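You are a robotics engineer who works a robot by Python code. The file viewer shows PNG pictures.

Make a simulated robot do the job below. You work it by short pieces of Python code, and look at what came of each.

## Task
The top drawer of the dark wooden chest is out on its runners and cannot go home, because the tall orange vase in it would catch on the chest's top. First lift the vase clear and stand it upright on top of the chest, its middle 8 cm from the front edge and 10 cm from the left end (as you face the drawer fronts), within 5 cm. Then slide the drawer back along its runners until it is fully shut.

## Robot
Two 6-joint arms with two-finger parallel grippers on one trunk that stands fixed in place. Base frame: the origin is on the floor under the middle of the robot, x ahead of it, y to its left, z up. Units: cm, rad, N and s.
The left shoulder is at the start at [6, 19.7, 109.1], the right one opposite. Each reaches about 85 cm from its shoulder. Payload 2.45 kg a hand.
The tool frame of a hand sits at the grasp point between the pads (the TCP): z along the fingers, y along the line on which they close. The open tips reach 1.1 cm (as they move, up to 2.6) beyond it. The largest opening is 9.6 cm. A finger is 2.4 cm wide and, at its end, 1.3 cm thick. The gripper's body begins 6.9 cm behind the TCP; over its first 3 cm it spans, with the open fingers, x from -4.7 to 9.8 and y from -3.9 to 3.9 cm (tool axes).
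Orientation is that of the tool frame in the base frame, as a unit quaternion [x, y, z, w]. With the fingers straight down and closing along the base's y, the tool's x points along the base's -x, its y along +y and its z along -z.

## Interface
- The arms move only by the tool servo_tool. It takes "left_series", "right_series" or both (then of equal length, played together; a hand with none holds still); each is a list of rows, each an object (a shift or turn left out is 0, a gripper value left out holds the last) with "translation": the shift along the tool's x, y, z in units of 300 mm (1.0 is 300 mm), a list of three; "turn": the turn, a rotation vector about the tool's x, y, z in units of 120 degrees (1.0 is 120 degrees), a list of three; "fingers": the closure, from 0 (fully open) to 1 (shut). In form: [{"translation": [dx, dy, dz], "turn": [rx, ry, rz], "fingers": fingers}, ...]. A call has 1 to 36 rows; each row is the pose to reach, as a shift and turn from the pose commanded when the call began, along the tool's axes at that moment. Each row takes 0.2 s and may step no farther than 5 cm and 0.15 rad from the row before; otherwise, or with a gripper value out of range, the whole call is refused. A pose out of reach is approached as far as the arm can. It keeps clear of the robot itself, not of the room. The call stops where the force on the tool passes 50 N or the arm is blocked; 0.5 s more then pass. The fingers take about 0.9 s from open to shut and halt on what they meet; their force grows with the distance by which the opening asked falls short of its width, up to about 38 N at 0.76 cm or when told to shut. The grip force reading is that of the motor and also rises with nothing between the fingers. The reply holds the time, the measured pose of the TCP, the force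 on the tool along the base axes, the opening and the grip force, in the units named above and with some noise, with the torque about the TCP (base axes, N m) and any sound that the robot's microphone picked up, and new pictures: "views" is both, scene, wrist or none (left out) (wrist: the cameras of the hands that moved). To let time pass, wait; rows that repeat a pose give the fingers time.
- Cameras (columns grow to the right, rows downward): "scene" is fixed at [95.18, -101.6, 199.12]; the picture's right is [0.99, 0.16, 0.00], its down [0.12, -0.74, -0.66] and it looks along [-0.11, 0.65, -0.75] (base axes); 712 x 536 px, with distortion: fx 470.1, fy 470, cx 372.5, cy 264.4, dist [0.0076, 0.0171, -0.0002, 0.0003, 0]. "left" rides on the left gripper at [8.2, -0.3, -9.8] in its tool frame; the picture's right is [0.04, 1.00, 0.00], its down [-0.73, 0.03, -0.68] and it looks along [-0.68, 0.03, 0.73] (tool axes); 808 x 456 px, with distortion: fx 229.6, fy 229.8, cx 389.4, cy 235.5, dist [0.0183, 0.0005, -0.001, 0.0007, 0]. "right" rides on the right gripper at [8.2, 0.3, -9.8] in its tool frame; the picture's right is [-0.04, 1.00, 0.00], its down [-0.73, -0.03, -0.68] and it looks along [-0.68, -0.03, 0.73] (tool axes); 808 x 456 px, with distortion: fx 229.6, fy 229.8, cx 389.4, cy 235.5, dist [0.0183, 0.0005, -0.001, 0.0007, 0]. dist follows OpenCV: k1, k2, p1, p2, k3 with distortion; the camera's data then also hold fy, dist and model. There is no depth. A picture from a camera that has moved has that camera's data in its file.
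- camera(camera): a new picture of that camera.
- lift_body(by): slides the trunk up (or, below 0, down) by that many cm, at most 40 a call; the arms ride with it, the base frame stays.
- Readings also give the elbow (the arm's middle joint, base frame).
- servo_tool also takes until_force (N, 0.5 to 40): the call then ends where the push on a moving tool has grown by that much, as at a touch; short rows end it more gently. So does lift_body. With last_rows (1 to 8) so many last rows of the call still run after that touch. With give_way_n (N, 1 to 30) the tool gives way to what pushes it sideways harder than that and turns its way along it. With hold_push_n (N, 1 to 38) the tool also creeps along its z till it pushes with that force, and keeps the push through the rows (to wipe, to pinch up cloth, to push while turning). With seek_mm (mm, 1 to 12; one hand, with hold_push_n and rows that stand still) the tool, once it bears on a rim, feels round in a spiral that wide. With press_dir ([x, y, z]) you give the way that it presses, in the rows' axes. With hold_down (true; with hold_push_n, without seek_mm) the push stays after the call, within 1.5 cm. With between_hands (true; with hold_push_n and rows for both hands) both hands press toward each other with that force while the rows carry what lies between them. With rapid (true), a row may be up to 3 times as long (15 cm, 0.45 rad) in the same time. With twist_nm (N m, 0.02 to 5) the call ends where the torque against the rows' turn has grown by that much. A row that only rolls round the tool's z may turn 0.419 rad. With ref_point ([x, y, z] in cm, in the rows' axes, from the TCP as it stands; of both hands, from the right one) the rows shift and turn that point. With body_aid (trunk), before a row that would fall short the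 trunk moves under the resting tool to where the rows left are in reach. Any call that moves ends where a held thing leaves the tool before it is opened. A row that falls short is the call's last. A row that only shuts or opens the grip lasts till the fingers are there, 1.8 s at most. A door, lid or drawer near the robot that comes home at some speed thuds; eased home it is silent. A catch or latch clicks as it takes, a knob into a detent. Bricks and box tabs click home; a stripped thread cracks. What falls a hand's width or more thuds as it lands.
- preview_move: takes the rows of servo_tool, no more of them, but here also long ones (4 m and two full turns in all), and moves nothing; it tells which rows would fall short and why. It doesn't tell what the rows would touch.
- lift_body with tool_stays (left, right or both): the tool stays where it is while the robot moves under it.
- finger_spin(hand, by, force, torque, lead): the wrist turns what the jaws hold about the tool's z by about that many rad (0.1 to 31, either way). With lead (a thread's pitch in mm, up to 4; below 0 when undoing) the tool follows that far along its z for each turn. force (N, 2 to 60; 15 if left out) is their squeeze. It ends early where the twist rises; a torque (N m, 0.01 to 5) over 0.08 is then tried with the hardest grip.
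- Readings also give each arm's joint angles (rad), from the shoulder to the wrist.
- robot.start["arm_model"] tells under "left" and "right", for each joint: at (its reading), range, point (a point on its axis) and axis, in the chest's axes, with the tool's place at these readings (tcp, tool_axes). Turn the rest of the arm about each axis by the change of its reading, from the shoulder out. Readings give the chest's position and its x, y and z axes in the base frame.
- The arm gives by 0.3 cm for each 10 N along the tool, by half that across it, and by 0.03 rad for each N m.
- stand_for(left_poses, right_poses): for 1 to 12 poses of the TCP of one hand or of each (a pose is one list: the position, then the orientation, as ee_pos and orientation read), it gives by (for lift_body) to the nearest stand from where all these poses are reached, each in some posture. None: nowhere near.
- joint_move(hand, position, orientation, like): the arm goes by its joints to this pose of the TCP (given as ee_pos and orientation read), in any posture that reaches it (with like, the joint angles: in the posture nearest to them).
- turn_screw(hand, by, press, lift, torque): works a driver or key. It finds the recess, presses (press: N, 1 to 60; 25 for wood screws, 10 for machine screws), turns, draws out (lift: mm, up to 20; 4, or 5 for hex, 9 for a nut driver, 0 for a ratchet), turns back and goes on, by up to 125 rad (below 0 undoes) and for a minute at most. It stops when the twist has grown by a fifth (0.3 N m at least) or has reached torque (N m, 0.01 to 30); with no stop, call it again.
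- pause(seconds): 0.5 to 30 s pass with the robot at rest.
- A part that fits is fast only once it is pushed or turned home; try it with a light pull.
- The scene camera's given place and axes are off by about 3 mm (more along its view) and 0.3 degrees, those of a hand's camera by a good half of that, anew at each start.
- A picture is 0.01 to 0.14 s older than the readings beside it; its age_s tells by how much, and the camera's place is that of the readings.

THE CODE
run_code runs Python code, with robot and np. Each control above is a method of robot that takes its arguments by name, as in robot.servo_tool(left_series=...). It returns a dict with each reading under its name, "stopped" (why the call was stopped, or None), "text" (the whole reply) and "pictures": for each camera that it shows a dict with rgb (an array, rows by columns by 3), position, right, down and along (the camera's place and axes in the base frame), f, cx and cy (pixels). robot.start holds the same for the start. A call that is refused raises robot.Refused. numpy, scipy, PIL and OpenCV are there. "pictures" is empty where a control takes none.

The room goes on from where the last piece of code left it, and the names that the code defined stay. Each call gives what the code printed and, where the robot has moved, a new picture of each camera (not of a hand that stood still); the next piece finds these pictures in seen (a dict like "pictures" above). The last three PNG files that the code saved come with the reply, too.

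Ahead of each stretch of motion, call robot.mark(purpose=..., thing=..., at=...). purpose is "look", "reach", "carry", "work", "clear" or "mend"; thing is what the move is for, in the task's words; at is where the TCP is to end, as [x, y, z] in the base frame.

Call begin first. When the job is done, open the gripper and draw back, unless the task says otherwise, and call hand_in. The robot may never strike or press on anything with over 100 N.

Request:
begin()

```text
The code runs in /workdir/runs/start0.
time: 0.0
left_ee_pos: [42.7, 10.51, 132.05]
left_orientation: [0.0, 1.0, 0.001, 0.001]
left_force: [0.1, -0.2, 0.1]
left_wrist_torque: [0.0, 0.01, 0.0]
left_gripper_width: 9.61
left_grasp_force: 0.2
left_joint angles: [-0.583, 0.419, 0.0, 0.92, -0.318, 1.981, 0.482]
left_elbow: [20.25, 20.98, 139.4]
right_ee_pos: [39.62, -18.76, 131.94]
right_orientation: [0.0, 1.0, 0.0, 0.0]
right_force: [-0.4, 0.1, 0.2]
right_wrist_torque: [0.02, 0.01, -0.02]
right_gripper_width: 9.61
right_grasp_force: 0.2
right_joint angles: [-0.454, 0.211, 0.0, 1.129, -0.337, 1.941, 0.354]
right_elbow: [15.37, -26.45, 140.69]
trunk travel left (down, up): [-56.6, 2.4]
chest position: [0.05, 0.02, 108.92]
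chest axes: [[1.0, -0.0002, -0.0005], [0.0002, 1.0, 0.0], [0.0005, 0.0, 1.0]]
at 0 s; pictures: scene, right, left
```

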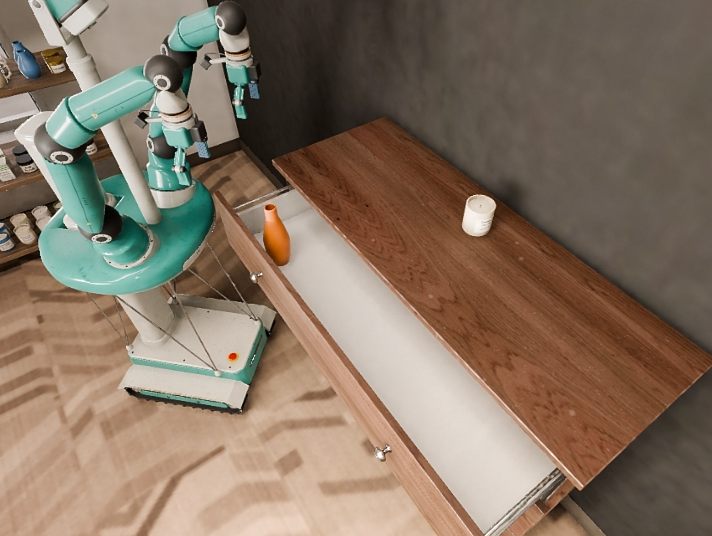

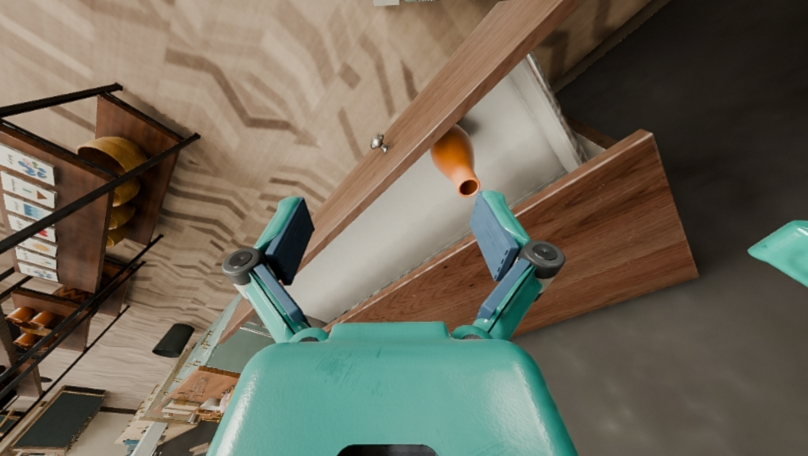

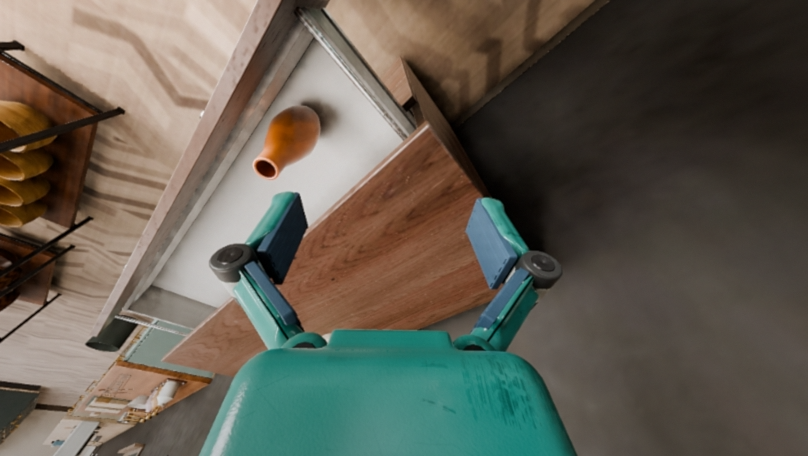

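```python
import cv2, os
from PIL import Image
S=robot.start
print(S.keys())
P=S['pictures']
for k,v in P.items():
    print(k,{a:b for a,b in v.items() if a!='rgb'})
    Image.fromarray(v['rgb']).save(f'{k}0.png')
print(S['arm_model'])
def crop(p,box,s,name):
    im=Image.fromarray(p['rgb']).crop(box)
    im=im.resize((im.width*s,im.height*s),Image.BICUBIC)
    im.save(name)
crop(P['scene'],(190,100,420,310),5,'c1.png')
crop(P['left'],(220,0,520,230),4,'c2.png')
crop(P['right'],(340,0,720,300),3,'c3.png')
print(os.getcwd())
```

```text
dict_keys(['stopped', 'text', 'time', 'left_ee_pos', 'left_orientation', 'left_force', 'left_wrist_torque', 'left_gripper_width', 'left_grasp_force', 'left_joint angles', 'left_elbow', 'right_ee_pos', 'right_orientation', 'right_force', 'right_wrist_torque', 'right_gripper_width', 'right_grasp_force', 'right_joint angles', 'right_elbow', 'trunk travel left (down, up)', 'chest position', 'chest axes', 'pictures', 'arm_model'])
scene {'position': array([  95.18, -101.6 ,  199.12]), 'right': array([0.9866, 0.1629, 0.    ]), 'down': array([ 0.1219, -0.738 , -0.6637]), 'along': array([-0.1081,  0.6548, -0.748 ]), 'f': 470.1, 'cx': 372.5, 'cy': 264.4, 'fy': 470.0, 'dist': array([ 0.0076,  0.0171, -0.0002,  0.0003,  0.    ]), 'model': 'radial', 'age_s': 0.031}
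right {'position': array([ 31.72, -18.28, 141.62]), 'right': array([ 4.040e-02,  9.992e-01, -5.000e-04]), 'down': array([ 0.7346, -0.0294,  0.6779]), 'along': array([ 0.6774, -0.0278, -0.7352]), 'f': 229.6, 'cx': 389.4, 'cy': 235.5, 'fy': 229.8, 'dist': array([ 0.0183,  0.0005, -0.001 ,  0.0007,  0.    ]), 'model': 'radial', 'age_s': 0.021}
left {'position': array([ 34.61,  10.08, 141.54]), 'right': array([-4.110e-02,  9.991e-01, -3.000e-04]), 'down': array([0.7345, 0.0304, 0.678 ]), 'along': array([ 0.6774,  0.0276, -0.7351]), 'f': 229.6, 'cx': 389.4, 'cy': 235.5, 'fy': 229.8, 'dist': array([ 0.0183,  0.0005, -0.001 ,  0.0007,  0.    ]), 'model': 'radial', 'age_s': 0.013}
{'left': {'at': [-0.58311, 0.4187, 0.0, 0.92014, -0.31678, 1.98165, 0.48171], 'range': [[-2.25147, 2.25147], [-1.46608, 2.05949], [0.0, 0.0], [0.03491, 2.56563], [-2.86234, 2.86234], [-2.00713, 2.00713], [-3.00197, 3.00197]], 'point': [[5.95, 14.3, -14.7], [5.95, 19.72, 0.15], [9.35, 20.75, 9.54], [20.0, 21.0, 30.72], [26.73, 18.73, 37.46], [42.48, 10.5, 45.22], [42.48, 10.49, 38.22]], 'axis': [[-0.0005, 0.3429, 0.9394], [0.5508, 0.7841, -0.286], [0.0, 0.0, 0.0], [0.5508, 0.7841, -0.286], [-0.8122, 0.4246, -0.4002], [0.4635, 0.8861, -0.0004], [-0.0006, 0.0008, 1.0]], 'slides': [False, False, False, False, False, False, False], 'tcp': [42.49, 10.48, 23.06], 'tool_axes': [[-1.0, 0.0002, -0.0006], [0.0002, 1.0, -0.0008], [0.0006, -0.0008, -1.0]]}, 'right': {'at': [-0.45413, 0.21066, 0.0, 1.12958, -0.33667, 1.94011, 0.35378], 'range': [[-2.25147, 2.25147], [-1.46608, 2.05949], [0.0, 0.0], [0.03491, 2.56563], [-2.86234, 2.86234], [-2.00713, 2.00713], [-3.00197, 3.00197]], 'point': [[5.95, -14.3, -14.7], [5.95, -19.72, 0.15], [7.83, -22.22, 9.69], [15.34, -26.38, 31.79], [22.59, -24.95, 38.21], [39.56, -18.69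, 45.22], [39.56, -18.69, 38.22]], 'axis': [[0.0005, 0.3429, -0.9394], [-0.4388, 0.8442, 0.3079], [0.0, 0.0, 0.0], [-0.4388, 0.8442, 0.3079], [0.8747, 0.3228, 0.3615], [-0.3462, 0.9382, 0.0], [0.0005, 0.0002, -1.0]], 'slides': [False, False, False, False, False, False, False], 'tcp': [39.57, -18.68, 23.06], 'tool_axes': [[-1.0, 0.0002, -0.0005], [0.0002, 1.0, 0.0002], [0.0005, 0.0002, -1.0]]}}
/workdir/runs/start0
at 0 s; pictures: c1.png, c2.png, c3.png
```

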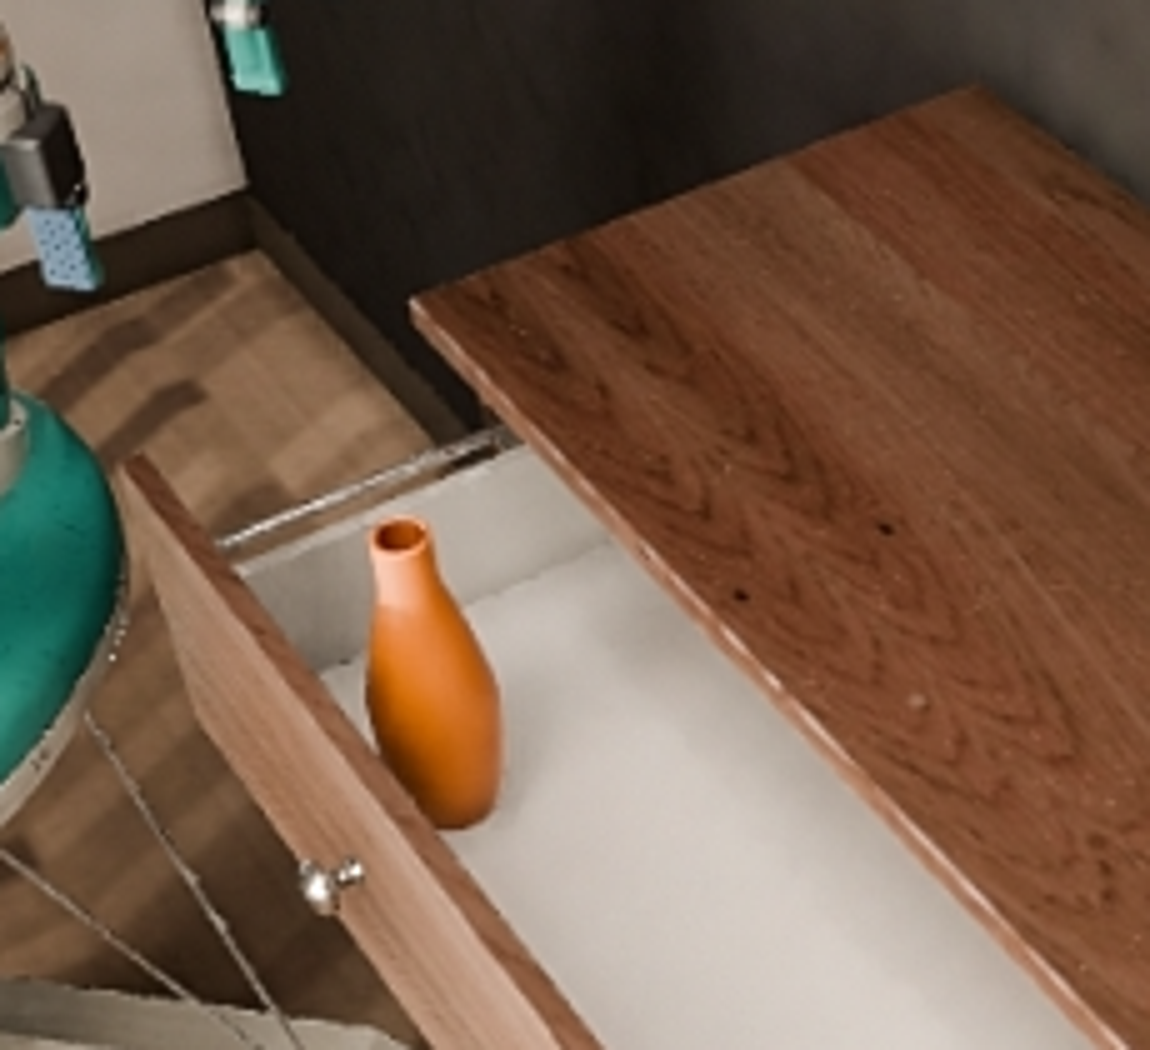

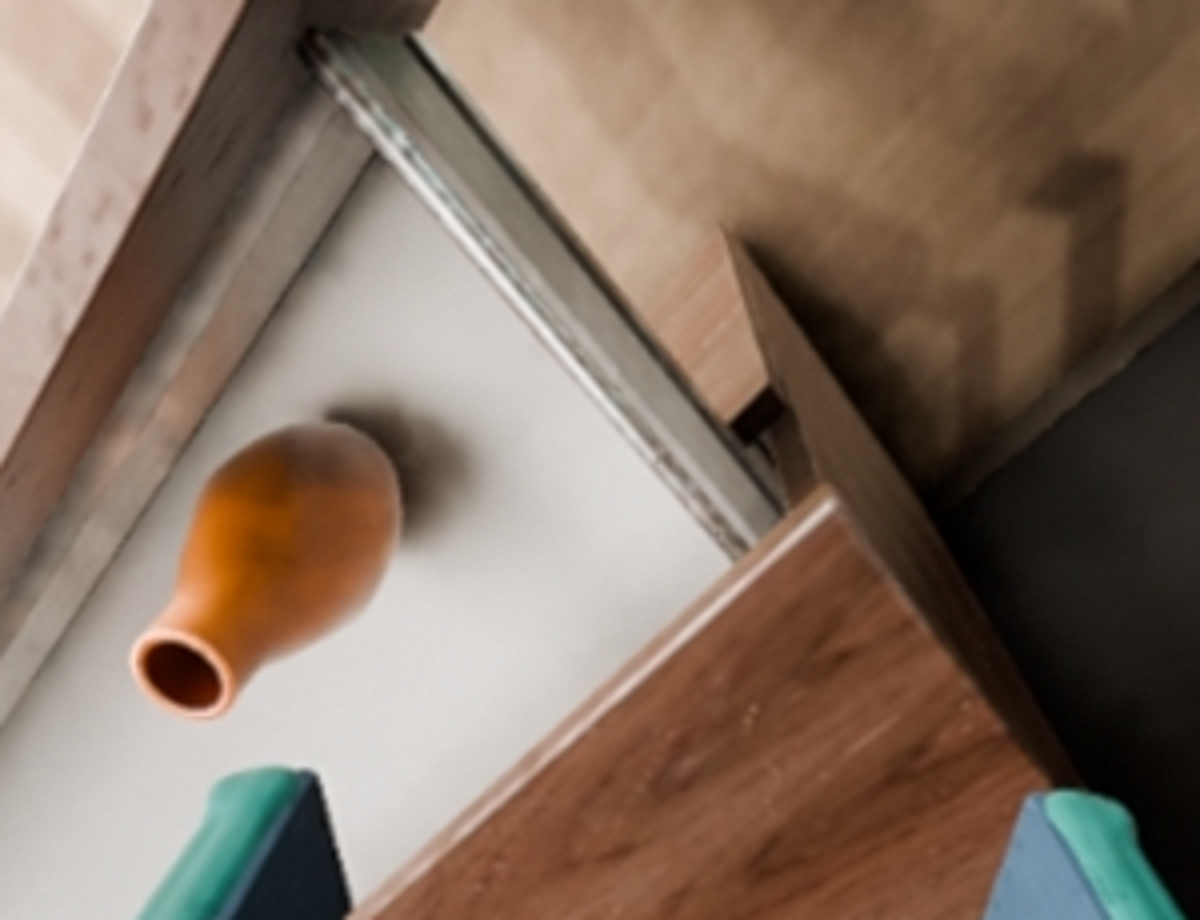

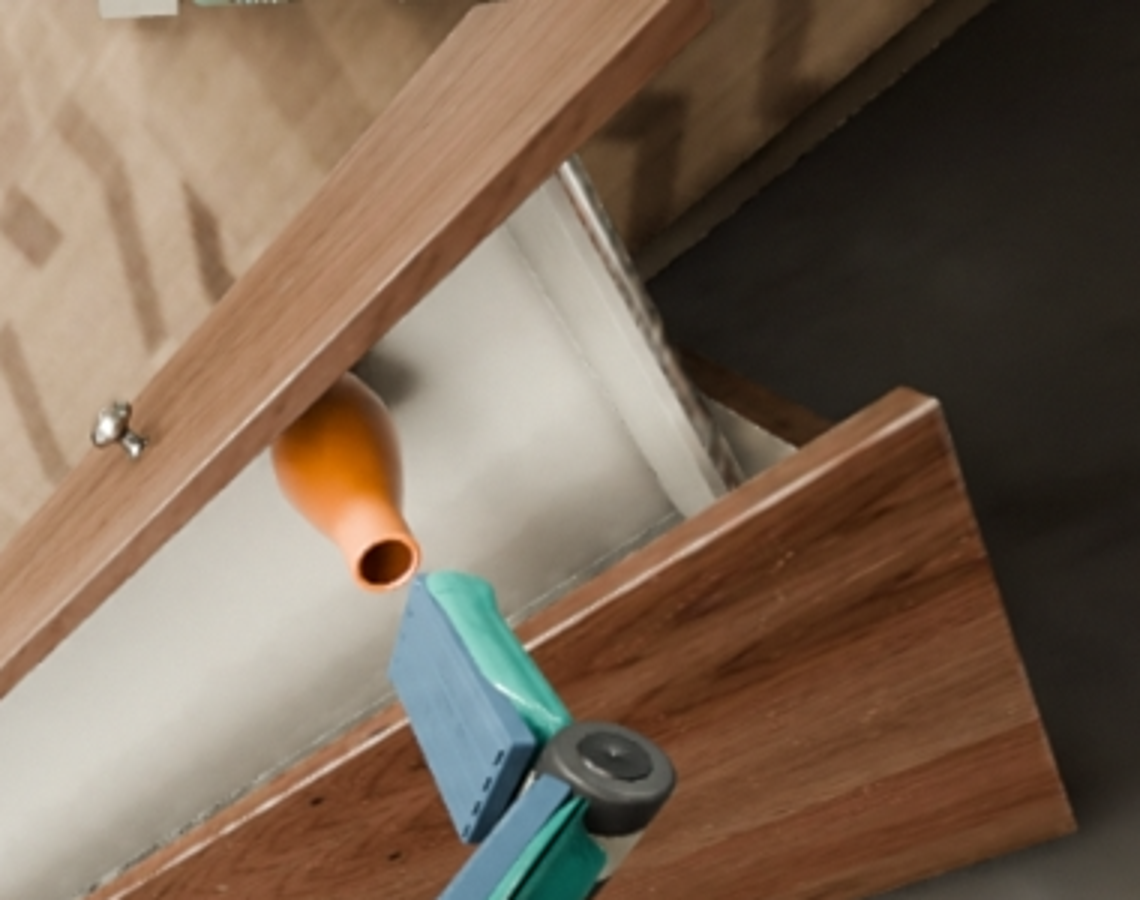

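```python
np.set_printoptions(precision=2,suppress=True)
def Kd(p): return np.array([[p['f'],0,p['cx']],[0,p['fy'],p['cy']],[0,0,1.]]),np.array(p['dist'],float)
def Rc(p): return np.stack([p['right'],p['down'],p['along']],1)
def ray(p,uv):
    K,d=Kd(p)
    x=cv2.undistortPoints(np.array([[uv]],float),K,d)[0,0]
    v=Rc(p)@np.array([x[0],x[1],1]); return np.array(p['position'],float),v/np.linalg.norm(v)
def proj(p,X):
    K,d=Kd(p)
    X=np.atleast_2d(X).astype(float)
    c=(X-p['position'])@np.linalg.inv(Rc(p)).T
    return cv2.projectPoints(c,np.zeros(3),np.zeros(3),K,d)[0][:,0].squeeze()
def tri(obs):
    A=np.zeros((3,3));b=np.zeros(3)
    for p,uv in obs:
        o,v=ray(p,uv);M=np.eye(3)-np.outer(v,v);A+=M;b+=M@o
    X=np.linalg.solve(A,b)
    return X,[np.round(proj(p,X)-uv,1) for p,uv in obs]
def onz(p,uv,z):
    o,v=ray(p,uv);return o+v*(z-o[2])/v[2]
sc,L,R=P['scene'],P['left'],P['right']
s=lambda x,y:(190+x/5-.5,100+y/5-.5)
l=lambda x,y:(220+x/4-.5,y/4-.5)
r=lambda x,y:(340+x/3-.5,y/3-.5)
print('mouth',tri([(sc,s(401,537)),(L,l(183,672)),(R,r(387,562))]))
print('FL corner',tri([(sc,s(413,302)),(L,l(836,500)),(R,r(938,402))]))
print('BL corner',tri([(sc,s(975,85)),(R,r(1076,828))]))
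print('knob',tri([(sc,s(317,886)),(R,r(110,424))]))
print('knot1',tri([(sc,s(741,596)),(R,r(317,801))]))
print('knot2',tri([(sc,s(885,528)),(R,r(393,856))]))
print('drawer corner',tri([(sc,s(143,455)),(R,r(710,18))]))
crop(sc,(430,330,712,536),4,'c1.png')
crop(L,(60,230,300,400),5,'c2.png')
crop(R,(180,230,380,400),5,'c3.png')
```

```text
mouth (array([ 50.45,  -7.14, 110.68]), [array([ 1. , -0.8]), array([-1., -1.]), array([-0.9, -0.9])])
FL corner (array([ 44.  ,  15.28, 109.96]), [array([ 0.9, -0.9]), array([-1.6, -0.7]), array([-0.1, -1.9])])
BL corner (array([ 75.1 ,  45.84, 110.02]), [array([-0. , -0.4]), array([-1. , -0.4])])
knob (array([ 47.89, -21.82,  96.83]), [array([ 1.4, -0.9]), array([-1.7, -1.8])])
knot1 (array([ 70.06,  -8.15, 110.02]), [array([ 0.4, -0.7]), array([-0.8, -0.7])])
knot2 (array([ 76.95,  -1.43, 110.07]), [array([ 0.2, -0.4]), array([-0.4, -0.4])])
drawer corner (array([ 31.46,   0.36, 108.  ]), [array([ 0.9, -0.9]), array([-2.6, -2.8])])
at 0 s; pictures: c1.png, c2.png, c3.png
```

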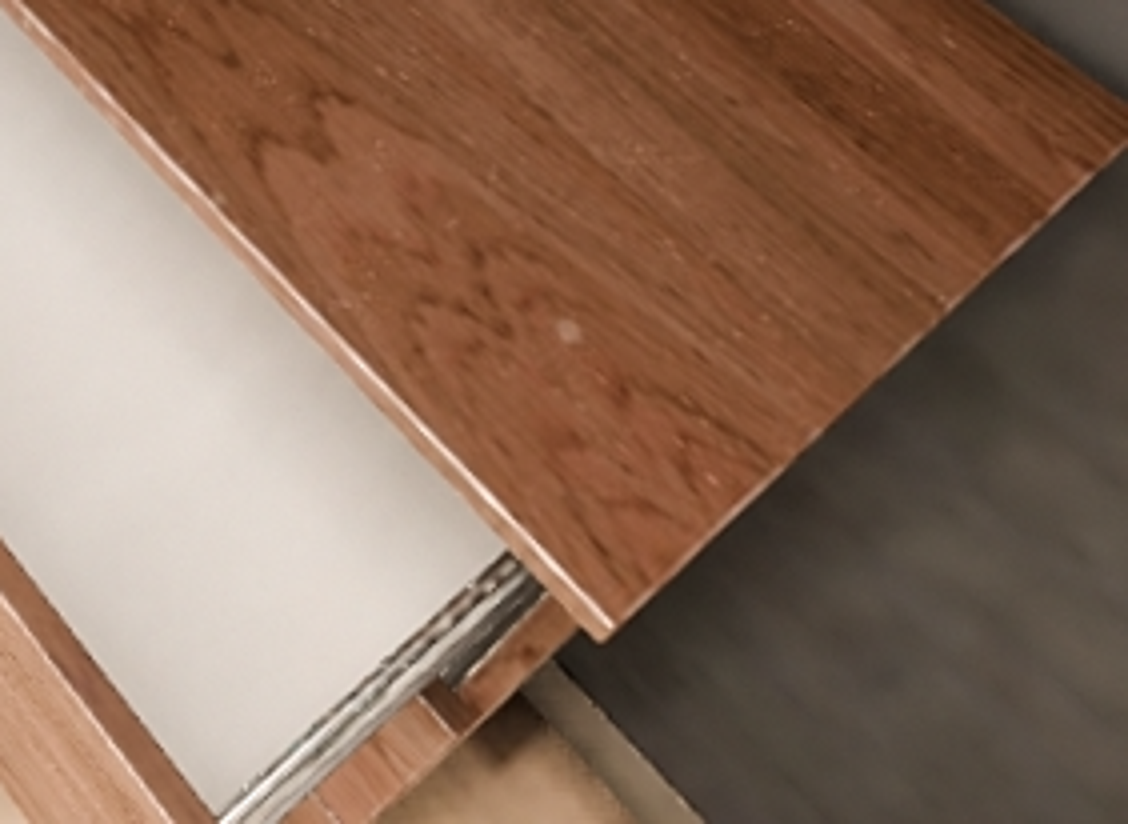

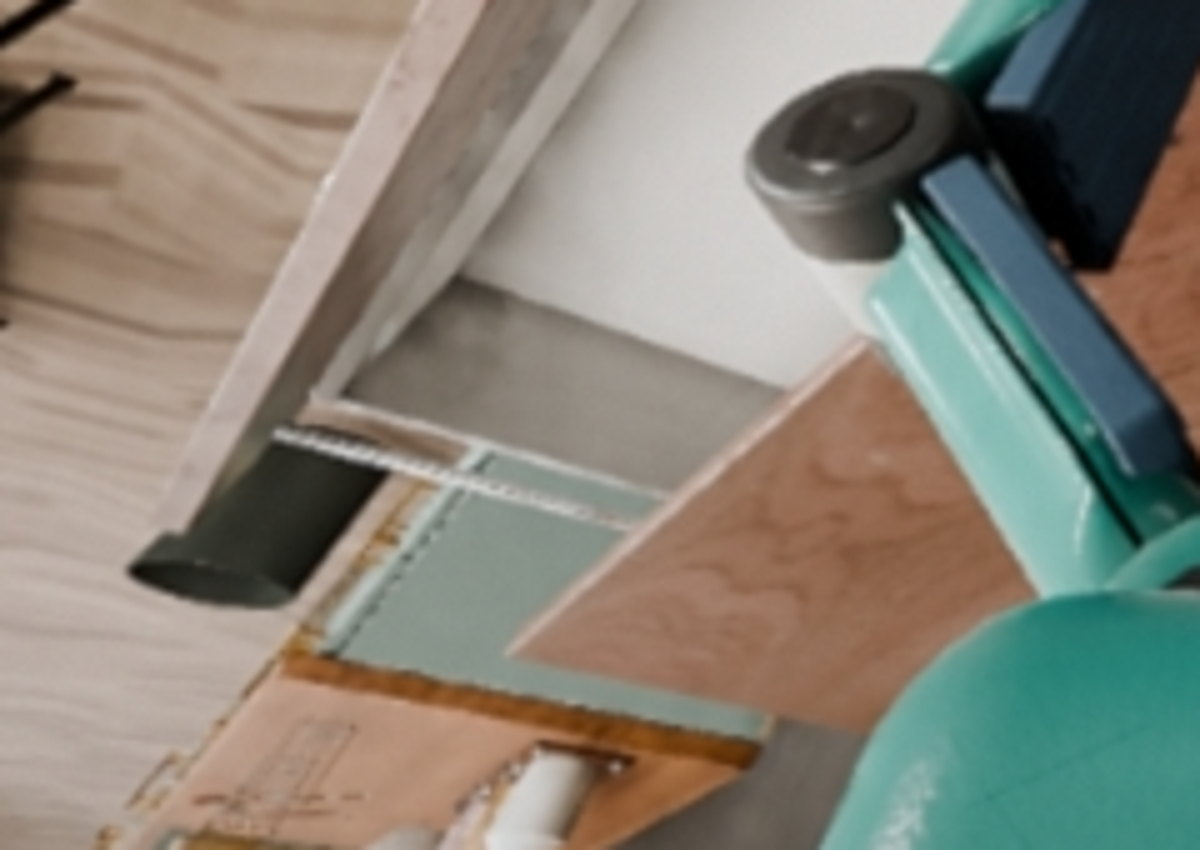

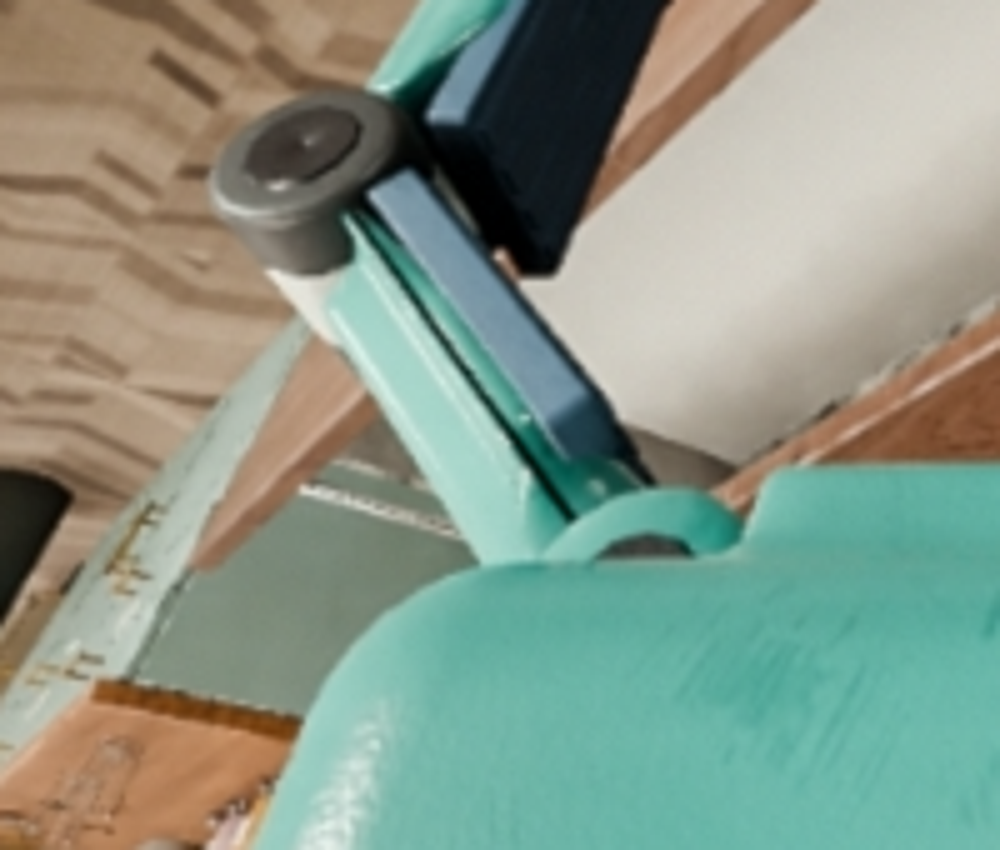

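```python
FR,e=tri([(sc,(430+610/4-.5,330+628/4-.5)),(L,(60+508/5-.5,230+655/5-.5))]);print('FR',FR,e)
print(onz(sc,(430+610/4-.5,330+628/4-.5),110),onz(sc,s(413,302),110),onz(sc,s(975,85),110))
print(onz(L,l(836,500),110),onz(R,r(938,402),110),onz(R,r(1076,828),110))
print('LR only mouth',tri([(L,l(183,672)),(R,r(387,562))]))
print('LR only FL',tri([(L,l(836,500)),(R,r(938,402))]))
FL=np.array([44.1,15.3,110.])
U=FR-FL;U[2]=0;print(np.linalg.norm(U));U/=np.linalg.norm(U);N=np.array([-U[1],U[0],0]);Z=np.array([0,0,1.])
print(U,N,np.degrees(np.arctan2(N[1],N[0])))
def cf(X): X=np.array(X)-[FL[0],FL[1],0];return np.array([X@U,X@N,X[2]])
def fc(u,n,z): return np.array([FL[0],FL[1],0])+u*U+n*N+z*Z
for n_,X in dict(mouth=[50.45,-7.14,110.68],BL=[75.1,45.84,110],knob=[47.89,-21.82,96.83],dc=[31.46,.36,108],ls=[6,19.7,109],rs=[6,-19.7,109],o=[0,0,0]).items(): print(n_,cf(X))
print('knob2',cf(onz(sc,(380,454),96.8)))
# drawer floor: corner line
for z in (88,89,90,91,92,93):
    print(z,cf(onz(sc,s(610,545),z)),cf(onz(sc,s(470,603),z)),cf(onz(R,r(510,232),z)),cf(onz(R,r(680,510),z)),'front',cf(onz(L,l(375,155),z)),cf(onz(L,l(0,730),z)), 'vase bottom front',onz(sc,s(455,829),z))
# drawer front top edge
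for uv in [s(125,463),s(143,455),s(555,1045),s(598,1045),(430,330+595/4),(430,330+540/4),(430+175/4,330+820/4),(430+215/4,330+820/4)]:
    print(cf(onz(sc,uv,108)))
for uv in [l(155,0),l(247,0),l(0,330),l(0,465)]: print('L',cf(onz(L,uv,108)))
for uv in [r(665,0),r(710,18),r(0,670),r(0,697)]: print('R',cf(onz(R,uv,108)))
```

```text
FR [128.23 -69.06 109.7 ] [array([ 2.5, -2.1]), array([-1.1, -1.2])]
[127.64 -69.62 110.  ] [ 43.87  14.74 110.  ] [ 75.14  45.6  110.  ]
[ 44.07  15.49 110.  ] [ 44.24  15.42 110.  ] [ 75.27  46.17 110.  ]
LR only mouth (array([ 50.56,  -7.  , 110.76]), [array([0., 0.]), array([ 0., -0.])])
LR only FL (array([ 44.18,  15.5 , 109.91]), [array([-0.1,  0.7]), array([ 0.4, -0.7])])
119.14538828548893
[ 0.71 -0.71  0.  ] [0.71 0.71 0.  ] 44.92147115874463
mouth [ 20.37 -11.35 110.68]
BL [  0.27  43.52 110.  ]
knob [ 28.96 -23.53  96.83]
dc [  1.65 -19.5  108.  ]
ls [-30.02 -23.87 109.  ]
rs [ -2.12 -51.69 109.  ]
o [-20.31 -42.03   0.  ]
knob2 [ 90.06 -23.85  96.8 ]
88 [ 4.62  8.76 88.  ] [ 4.17 -2.16 88.  ] [  5.27 -10.12  88.  ] [ 5.22 18.19 88.  ] front [  8.47 -17.73  88.  ] [ 50.14 -17.68  88.  ] vase bottom front [50.55 -9.43 88.  ]
89 [ 5.65  8.26 89.  ] [ 5.21 -2.55 89.  ] [  5.45 -10.54  89.  ] [ 5.4  17.24 89.  ] front [  8.26 -17.59  89.  ] [ 49.15 -17.54  89.  ] vase bottom front [ 50.95 -10.26  89.  ]
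90 [ 6.68  7.76 90.  ] [ 6.24 -2.95 90.  ] [  5.64 -10.95  90.  ] [ 5.58 16.3  90.  ] front [  8.04 -17.46  90.  ] [ 48.16 -17.41  90.  ] vase bottom front [ 51.36 -11.09  90.  ]
91 [ 7.7   7.27 91.  ] [ 7.27 -3.35 91.  ] [  5.82 -11.37  91.  ] [ 5.77 15.35 91.  ] front [  7.83 -17.32  91.  ] [ 47.17 -17.27  91.  ] vase bottom front [ 51.76 -11.92  91.  ]
92 [ 8.73  6.77 92.  ] [ 8.3  -3.75 92.  ] [  6.   -11.79  92.  ] [ 5.95 14.41 92.  ] front [  7.61 -17.18  92.  ] [ 46.17 -17.13  92.  ] vase bottom front [ 52.16 -12.75  92.  ]
93 [ 9.76  6.27 93.  ] [ 9.33 -4.15 93.  ] [  6.18 -12.2   93.  ] [ 6.13 13.46 93.  ] front [  7.4  -17.05  93.  ] [ 45.18 -17.    93.  ] vase bottom front [ 52.56 -13.58  93.  ]
[  1.97 -21.07 108.  ]
[  1.89 -19.89 108.  ]
[ 54.53 -21.59 108.  ]
[ 55.72 -19.92 108.  ]
[102.17 -21.45 108.  ]
[100.3  -19.87 108.  ]
[113.45 -21.26 108.  ]
[114.43 -19.87 108.  ]
L [  5.84 -20.36 108.  ]
L [  4.12 -18.82 108.  ]
L [ 16.02 -20.29 108.  ]
L [ 19.96 -18.84 108.  ]
R [  2.4  -20.66 108.  ]
R [  1.55 -19.09 108.  ]
R [ 41.84 -20.59 108.  ]
R [ 43.75 -19.29 108.  ]
at 0 s; pictures: none, as the robot has not moved
```

```python
V=np.array([50.55,-7.02])
def radial(p,uv):
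    o,v=ray(p,uv)
    t=((V-o[:2])@v[:2])/(v[:2]@v[:2]);X=o+t*v
    d=X[:2]-V
    return np.sign(v[0]*d[1]-v[1]*d[0])*np.linalg.norm(d),X[2]
for uv in [(372,540),(374,570),(376,600),(370,630),(365,690),(370,730),(430,532),(435,560),(442,585),(470,630),(498,690),(502,750),(497,795)]:
    print('sc',uv,np.round(radial(sc,s(*uv)),2))
for uv in [(355,575),(340,548),(315,520),(280,480),(273,450),(418,548),(405,520),(400,500),(402,460),(392,415)]:
    print('R',uv,np.round(radial(R,r(*uv)),2))
for uv in [(140,635),(165,610),(180,570),(200,490),(230,455),(228,705),(245,680),(280,658),(350,615),(395,545)]:
    print('L',uv,np.round(radial(L,l(*uv)),2))
print(robot.start['text'])
```

```text
sc (372, 540) [  2.08 110.6 ]
sc (374, 570) [  2.34 108.41]
sc (376, 600) [  2.61 106.16]
sc (370, 630) [  3.34 104.  ]
sc (365, 690) [ 4.44 99.42]
sc (370, 730) [ 4.72 96.09]
sc (430, 532) [ -1.17 110.4 ]
sc (435, 560) [ -1.13 108.28]
sc (442, 585) [ -1.23 106.32]
sc (470, 630) [ -2.31 102.48]
sc (498, 690) [-3.27 97.22]
sc (502, 750) [-2.83 92.  ]
sc (497, 795) [-1.99 88.02]
R (355, 575) [ -1.63 110.73]
R (340, 548) [ -1.83 107.85]
R (315, 520) [ -2.55 104.13]
R (280, 480) [-3.76 97.96]
R (273, 450) [-3.61 93.19]
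R (418, 548) [  1.57 111.07]
R (405, 520) [  1.67 108.32]
R (400, 500) [  1.94 106.41]
R (402, 460) [  3.05 103.13]
R (392, 415) [ 3.91 98.12]
L (140, 635) [ -1.65 110.71]
L (165, 610) [ -1.64 108.6 ]
L (180, 570) [ -2.19 106.06]
L (200, 490) [ -3.67 101.06]
L (230, 455) [-3.93 97.09]
L (228, 705) [  1.75 110.85]
L (245, 680) [  1.71 108.95]
L (280, 658) [  2.24 106.38]
L (350, 615) [  3.54 100.43]
L (395, 545) [ 3.59 91.56]
time: 0.0
left_ee_pos: [42.7, 10.51, 132.05]
left_orientation: [0.0, 1.0, 0.001, 0.001]
left_force: [0.1, -0.2, 0.1]
left_wrist_torque: [0.0, 0.01, 0.0]
left_gripper_width: 9.61
left_grasp_force: 0.2
left_joint angles: [-0.583, 0.419, 0.0, 0.92, -0.318, 1.981, 0.482]
left_elbow: [20.25, 20.98, 139.4]
right_ee_pos: [39.62, -18.76, 131.94]
right_orientation: [0.0, 1.0, 0.0, 0.0]
right_force: [-0.4, 0.1, 0.2]
right_wrist_torque: [0.02, 0.01, -0.02]
right_gripper_width: 9.61
right_grasp_force: 0.2
right_joint angles: [-0.454, 0.211, 0.0, 1.129, -0.337, 1.941, 0.354]
right_elbow: [15.37, -26.45, 140.69]
trunk travel left (down, up): [-56.6, 2.4]
chest position: [0.05, 0.02, 108.92]
chest axes: [[1.0, -0.0002, -0.0005], [0.0002, 1.0, 0.0], [0.0005, 0.0, 1.0]]
at 0 s; pictures: none, as the robot has not moved
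```

```python
from scipy.spatial.transform import Rotation as Ro, Slerp
from scipy.optimize import least_squares
AM=S['arm_model'];CH=np.array(S['chest position'])
def fk(h,q,ch=None):
    ch=CH if ch is None else ch
    m=AM[h];Rr=np.eye(3);t=np.zeros(3);pts=[]
    for i in range(7):
        p=np.array(m['point'][i]);a=np.array(m['axis'][i])
        pts.append(Rr@p+t+ch)
        if np.linalg.norm(a)<.5: continue
        Ri=Ro.from_rotvec(a/np.linalg.norm(a)*(q[i]-m['at'][i])).as_matrix()
        t=t+Rr@(p-Ri@p);Rr=Rr@Ri
    return Rr@np.array(m['tcp'])+t+ch,Rr@np.array(m['tool_axes']).T,pts
idx=[0,1,3,4,5,6]
def ik(h,X,Rm,q0,ch=None):
    rg=np.array(AM[h]['range'])[idx]
    def f(x):
        q=np.zeros(7);q[idx]=x;p,Rr,_=fk(h,q,ch)
        return np.r_[p-X,20*Ro.from_matrix(Rr@Rm.T).as_rotvec()]
    o=least_squares(f,np.clip(np.array(q0)[idx],rg[:,0]+1e-4,rg[:,1]-1e-4),bounds=(rg[:,0],rg[:,1]))
    q=np.zeros(7);q[idx]=o.x;return q,np.linalg.norm(o.fun)
R0=np.diag([-1.,1,-1])
def ori(yaw,tilt,roll=0): return Ro.from_euler('z',yaw,degrees=True).as_matrix()@Ro.from_euler('y',-tilt,degrees=True).as_matrix()@R0@Ro.from_euler('z',roll,degrees=True).as_matrix()
T=fc(10,8,110);print(T)
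ql=S['left_joint angles']
for tilt in (30,35,40,45,50):
  for nm,X,yaw in [('grasp',[*V,109.6],-45),('lift',[*V,135],-45),('over',[T[0],T[1],135],-45),('over',[T[0],T[1],135],-20),('set',[T[0],T[1],130.6],-20)]:
    q,e=ik('left',np.array(X),ori(yaw,tilt),ql);print(tilt,nm,yaw,q,round(e,2),fk('left',q)[2][3])
# side rail and lower drawer front
def onu(p,uv,u):
    o,v=ray(p,uv);return cf(o+v*(u-cf(o)[0])/(v@U))
print('lower drawer corner',onu(L,l(770,385),1.7),onu(L,l(722,228),1.7),onu(L,l(728,228),0.2))
print('rail front end',[ (cf(x[0]),x[1]) for x in [tri([(L,l(312,42)),(sc,s(195,555))])]])
for z in (100,102,104): print(z,cf(onz(L,l(312,42),z)),cf(onz(L,l(720,535),z)),cf(onz(R,r(570,160),z)),cf(onz(sc,s(225,542),z)))
```

```text
[ 56.83  13.87 110.  ]
30 grasp -45 [-0.59  0.52  0.    1.73 -0.31  0.59 -0.03] 0.0 [ 22.44  18.75 138.43]
30 lift -45 [-0.74  0.65  0.    0.63 -0.21  1.56 -0.14] 0.0 [ 23.19  13.48 137.34]
30 over -45 [-0.31  0.67  0.    0.31 -0.08  1.81 -0.57] 0.0 [ 28.36  21.36 134.18]
30 over -20 [-0.41  0.49  0.    0.71 -0.32  1.54 -0.08] 0.0 [ 23.22  22.35 137.88]
30 set -20 [-0.37  0.38  0.    1.04 -0.31  1.32 -0.04] 0.0 [ 20.68  24.51 138.99]
35 grasp -45 [-0.58  0.49  0.    1.82 -0.32  0.45 -0.02] 0.0 [ 21.8   19.66 138.8 ]
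35 lift -45 [-0.73  0.54  0.    0.86 -0.2   1.36 -0.13] 0.0 [ 21.08  16.29 138.98]
35 over -45 [-0.28  0.49  0.    0.68 -0.02  1.55 -0.58] 0.0 [ 24.04  24.38 137.11]
35 over -20 [-0.4   0.38  0.    0.91 -0.31  1.35 -0.06] 0.0 [ 20.51  24.14 139.13]
35 set -20 [-0.37  0.31  0.    1.18 -0.31  1.16 -0.03] 0.0 [ 18.66  25.7  139.69]
40 grasp -45 [-0.56  0.46  0.    1.9  -0.35  0.31 -0.01] 0.0 [ 21.3   20.44 139.05]
40 lift -45 [-0.72  0.45  0.    1.03 -0.19  1.19 -0.12] 0.0 [ 19.4   18.43 139.93]
40 over -45 [-0.26  0.39  0.    0.86  0.04  1.38 -0.61] 0.0 [ 21.59  26.01 138.24]
40 over -20 [-0.4   0.3   0.    1.07 -0.31  1.19 -0.04] 0.0 [ 18.27  25.53 139.88]
40 set -20 [-0.36  0.25  0.    1.3  -0.32  1.02 -0.02] 0.0 [ 16.85  26.73 140.17]
45 grasp -45 [-0.54  0.44  0.    1.97 -0.41  0.16  0.05] 0.0 [ 20.97  21.08 139.2 ]
45 lift -45 [-0.71  0.38  0.    1.17 -0.18  1.03 -0.12] 0.0 [ 17.96  20.2  140.54]
45 over -45 [-0.23  0.32  0.    1.01  0.11  1.24 -0.66] 0.0 [ 19.61  27.23 138.94]
45 over -20 [-0.39  0.23  0.    1.21 -0.31  1.04 -0.03] 0.0 [ 16.33  26.67 140.36]
45 set -20 [-0.35  0.19  0.    1.41 -0.32  0.87 -0.01] 0.0 [ 15.23  27.6  140.48]
50 grasp -45 [-0.53  0.43  0.    2.04 -1.17  0.02  0.79] 0.0 [ 20.83  21.56 139.24]
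50 lift -45 [-0.7   0.32  0.    1.3  -0.17  0.88 -0.13] 0.0 [ 16.7   21.7  140.93]
50 over -45 [-0.2   0.27  0.    1.13  0.19  1.11 -0.72] 0.0 [ 17.92  28.19 139.4 ]
50 over -20 [-0.38  0.17  0.    1.33 -0.32  0.89 -0.02] 0.0 [ 14.63  27.62 140.65]
50 set -20 [-0.34  0.14  0.    1.52 -0.33  0.73  0.  ] 0.0 [ 13.79  28.34 140.67]
lower drawer corner [ 1.7   2.43 79.97] [1.7  1.89 5.36] [ 0.2  -0.64 37.4 ]
rail front end [(array([  4.7 , -18.98, 101.6 ]), [array([-2. , -3.8]), array([ 1.2, -0.1])])]
100 [  5.12 -18.98 100.  ] [  5.28   1.19 100.  ] [  4.25 -15.67 100.  ] [  2.62 -16.81 100.  ]
102 [  4.73 -18.57 102.  ] [  4.88   0.63 102.  ] [  4.77 -16.48 102.  ] [  4.97 -17.4  102.  ]
104 [  4.33 -18.15 104.  ] [  4.48   0.07 104.  ] [  5.29 -17.29 104.  ] [  7.31 -18.   104.  ]
at 0 s; pictures: none, as the robot has not moved
```

```python
from scipy.interpolate import CubicSpline, BSpline
last=S
def pose(h,res=None):
    res=res or last
    return np.array(res[h+'_ee_pos'],float),Ro.from_quat(res[h+'_orientation']).as_matrix()
def row(p0,Ra,p,Rb,f=None):
    d={'translation':(Ra.T@(p-p0)/30).tolist(),'turn':(Ro.from_matrix(Ra.T@Rb).as_rotvec()/np.radians(120)).tolist()}
    if f is not None:d['fingers']=float(f)
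    return d
def path(p0,Ra,ctrl,Rb,n,rot_span=(0,1)):
    C=np.array([p0]+list(ctrl),float);k=min(2,len(C)-1)
    kn=np.r_[[0]*k,np.linspace(0,1,len(C)-k+1),[1]*k]
    D=BSpline(kn,C,k)(np.linspace(0,1,600))
    a=np.r_[0,np.cumsum(np.linalg.norm(np.diff(D,axis=0),axis=1))];a/=a[-1]
    sl=Slerp([0,1],Ro.from_matrix([Ra,Rb]));out=[]
    for i in range(1,n+1):
        w=.5-.5*np.cos(np.pi*i/n)
        out.append((np.array([np.interp(w,a,D[:,j]) for j in range(3)]),sl(np.clip((w-rot_span[0])/(rot_span[1]-rot_span[0]),0,1)).as_matrix()))
    return out
def rows(p0,Ra,pp,f=None): return [row(p0,Ra,p,Rm,f) for p,Rm in pp]
Rg=ori(-45,35);zg=Rg[:,2]
G=np.array([*V,109.3])-0.7*zg
p0,Ra=pose('left')
pp=path(p0,Ra,[G-14*zg,G-6*zg],Rg,13)
rw=rows(p0,Ra,pp,0.25)
print(G,robot.preview_move(left_series=rw)['text'])
robot.mark(purpose='reach',thing='tall orange vase',at=G.tolist())
last=robot.servo_tool(left_series=rw);print(last['text'])
pr=robot.camera(camera='right')['pictures']['right'];crop(pr,(340,0,720,300),3,'c1.png')
```

```text
[ 50.27  -6.74 109.87] every row is in reach
time: 3.7
left_ee_pos: [47.7, -4.5, 114.82]
left_orientation: [0.363, 0.881, -0.117, 0.279]
left_force: [0.1, -0.1, -0.1]
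left_wrist_torque: [0.0, 0.03, -0.01]
left_gripper_width: 7.19
left_grasp_force: 0.0
left_joint angles: [-0.6, 0.325, 0.0, 1.845, -0.267, 0.578, -0.061]
left_elbow: [17.69, 22.62, 140.57]
right_ee_pos: [39.58, -18.78, 131.91]
right_orientation: [0.0, 1.0, 0.0, -0.001]
right_force: [0.3, -0.9, -0.5]
right_wrist_torque: [0.01, -0.01, 0.02]
right_gripper_width: 9.61
right_grasp_force: 0.1
right_joint angles: [-0.454, 0.209, 0.0, 1.133, -0.337, 1.939, 0.354]
right_elbow: [15.37, -26.45, 140.69]
left joints allow a turn about the tool's z of: [2.967, -2.967]
trunk travel left (down, up): [-56.6, 2.4]
chest position: [0.04, 0.01, 108.92]
chest axes: [[1.0, -0.0002, -0.0004], [0.0002, 1.0, 0.0], [0.0004, 0.0, 1.0]]
at 4 s; pictures: scene, left, c1.png
```

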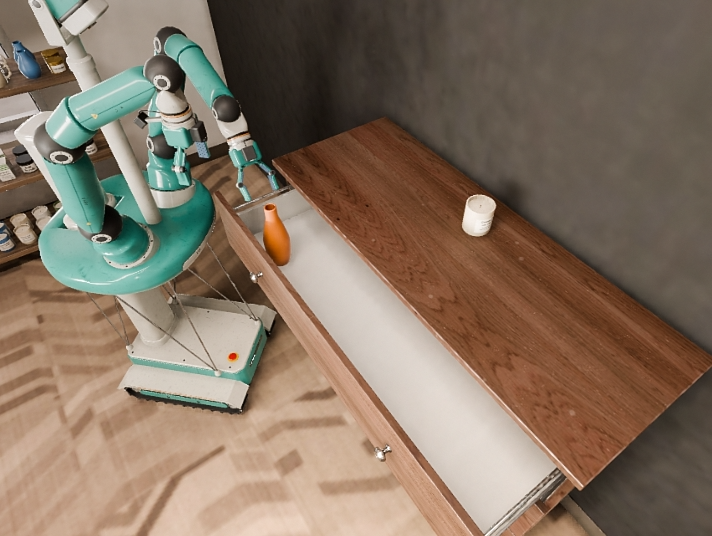

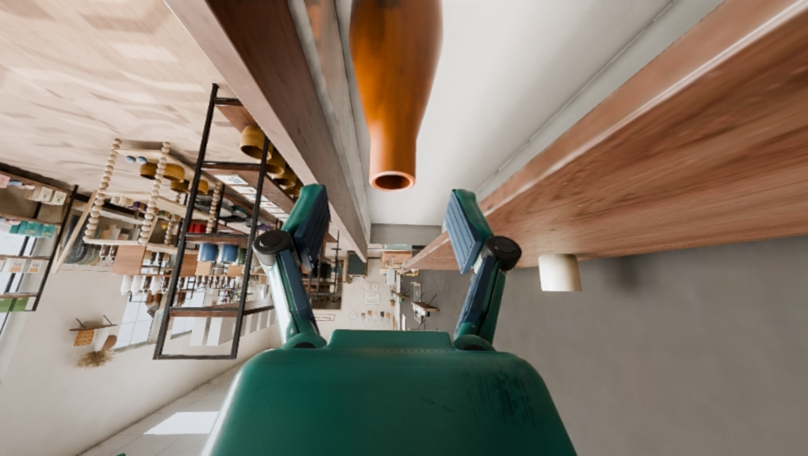

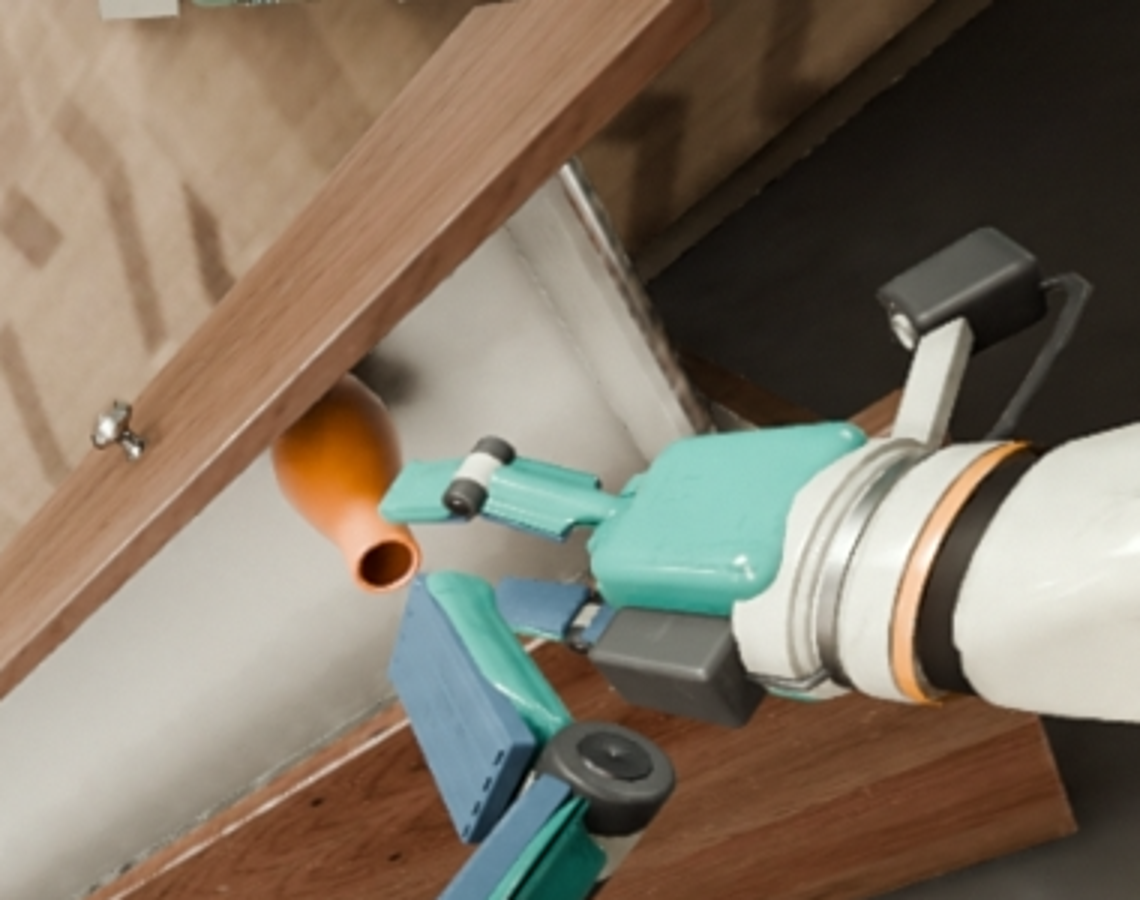

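```python
L1=seen['left'];crop(L1,(290,100,500,260),5,'c1.png')
print(tri([(L,l(183,672)),(R,r(387,562)),(L1,(392,180.5))]))
print(tri([(L,l(183,672)),(L1,(392,180.5))]))
for uv in [(369.5,180),(415,180),(369.5,150),(416,150),(369.5,140),(416.5,140),(367,125),(420,125)]: print(uv,np.round(radial(L1,uv),2))
p,Rm=pose('left')
print(proj(L1,[p+Rm@np.array([x,y,z]) for x,y,z in [(1.2,3.6,2),(1.2,-3.6,2),(-1.2,3.6,2),(-1.2,-3.6,2),(0,0,6.7)]]))
print(p-pp[-1][0],Ro.from_matrix(Rm@Rg.T).as_rotvec())
```

```text
(array([ 50.65,  -7.  , 110.47]), [array([ 1. , -0.3]), array([-0.6, -0.5]), array([0.3, 2.1])])
(array([ 50.92,  -7.33, 110.1 ]), [array([0.2, 0.1]), array([-0.4,  0. ])])
(369.5, 180) [ -1.65 110.42]
(415, 180) [  1.79 110.34]
(369.5, 150) [ -1.75 107.94]
(416, 150) [  1.86 107.86]
(369.5, 140) [ -1.79 107.09]
(416.5, 140) [  1.89 107.  ]
(367, 125) [ -2.04 105.82]
(420, 125) [  2.16 105.73]
[[450.   189.1 ]
 [327.04 184.89]
 [442.01 220.87]
 [332.39 217.53]
 [388.38 168.88]]
[-0.13 -0.2   0.03] [-0.01 -0.    0.  ]
at 4 s; pictures: c1.png
```

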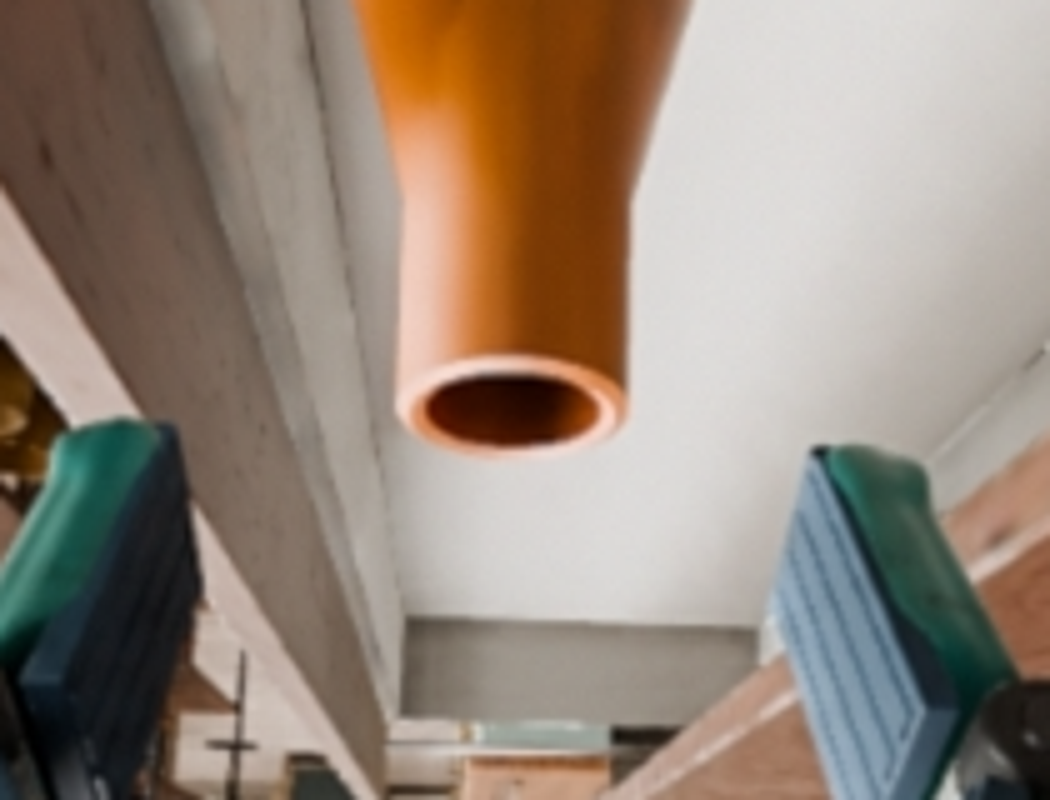

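```python
V=np.array([50.65,-7.0])
G=np.array([*V,108.8])-0.6*zg
p0,Ra=pose('left')
pp=path(p0,Ra,[G],Rg,6)
rw=[row(p0,Ra,p,Rm,f) for (p,Rm),f in zip(pp,[.25,.28,.32,.36,.4,.42])]
rw+=[row(p0,Ra,G,Rg,0.8)]
robot.mark(purpose='reach',thing='tall orange vase',at=G.tolist())
last=robot.servo_tool(left_series=rw);print(last['text'])
pr=robot.camera(camera='right')['pictures']['right'];crop(pr,(380,90,580,260),5,'c1.png')
```

```text
time: 5.9
left_ee_pos: [50.34, -6.7, 109.28]
left_orientation: [0.367, 0.881, -0.114, 0.275]
left_force: [-0.3, 1.4, 1.4]
left_wrist_torque: [-0.04, -0.01, 0.0]
left_gripper_width: 4.73
left_grasp_force: 37.8
left_joint angles: [-0.571, 0.482, 0.0, 1.829, -0.312, 0.447, -0.038]
left_elbow: [21.69, 19.97, 139.11]
right_ee_pos: [39.58, -18.77, 131.91]
right_orientation: [0.0, 1.0, 0.0, -0.001]
right_force: [-0.3, -0.1, 0.2]
right_wrist_torque: [-0.01, 0.04, -0.05]
right_gripper_width: 9.61
right_grasp_force: 0.1
right_joint angles: [-0.454, 0.209, 0.0, 1.133, -0.337, 1.939, 0.354]
right_elbow: [15.37, -26.45, 140.69]
left joints allow a turn about the tool's z of: [2.967, -2.967]
trunk travel left (down, up): [-56.6, 2.4]
chest position: [0.04, 0.02, 108.92]
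chest axes: [[1.0, -0.0001, -0.0005], [0.0001, 1.0, 0.0], [0.0005, 0.0, 1.0]]
at 6 s; pictures: scene, left, c1.png
```

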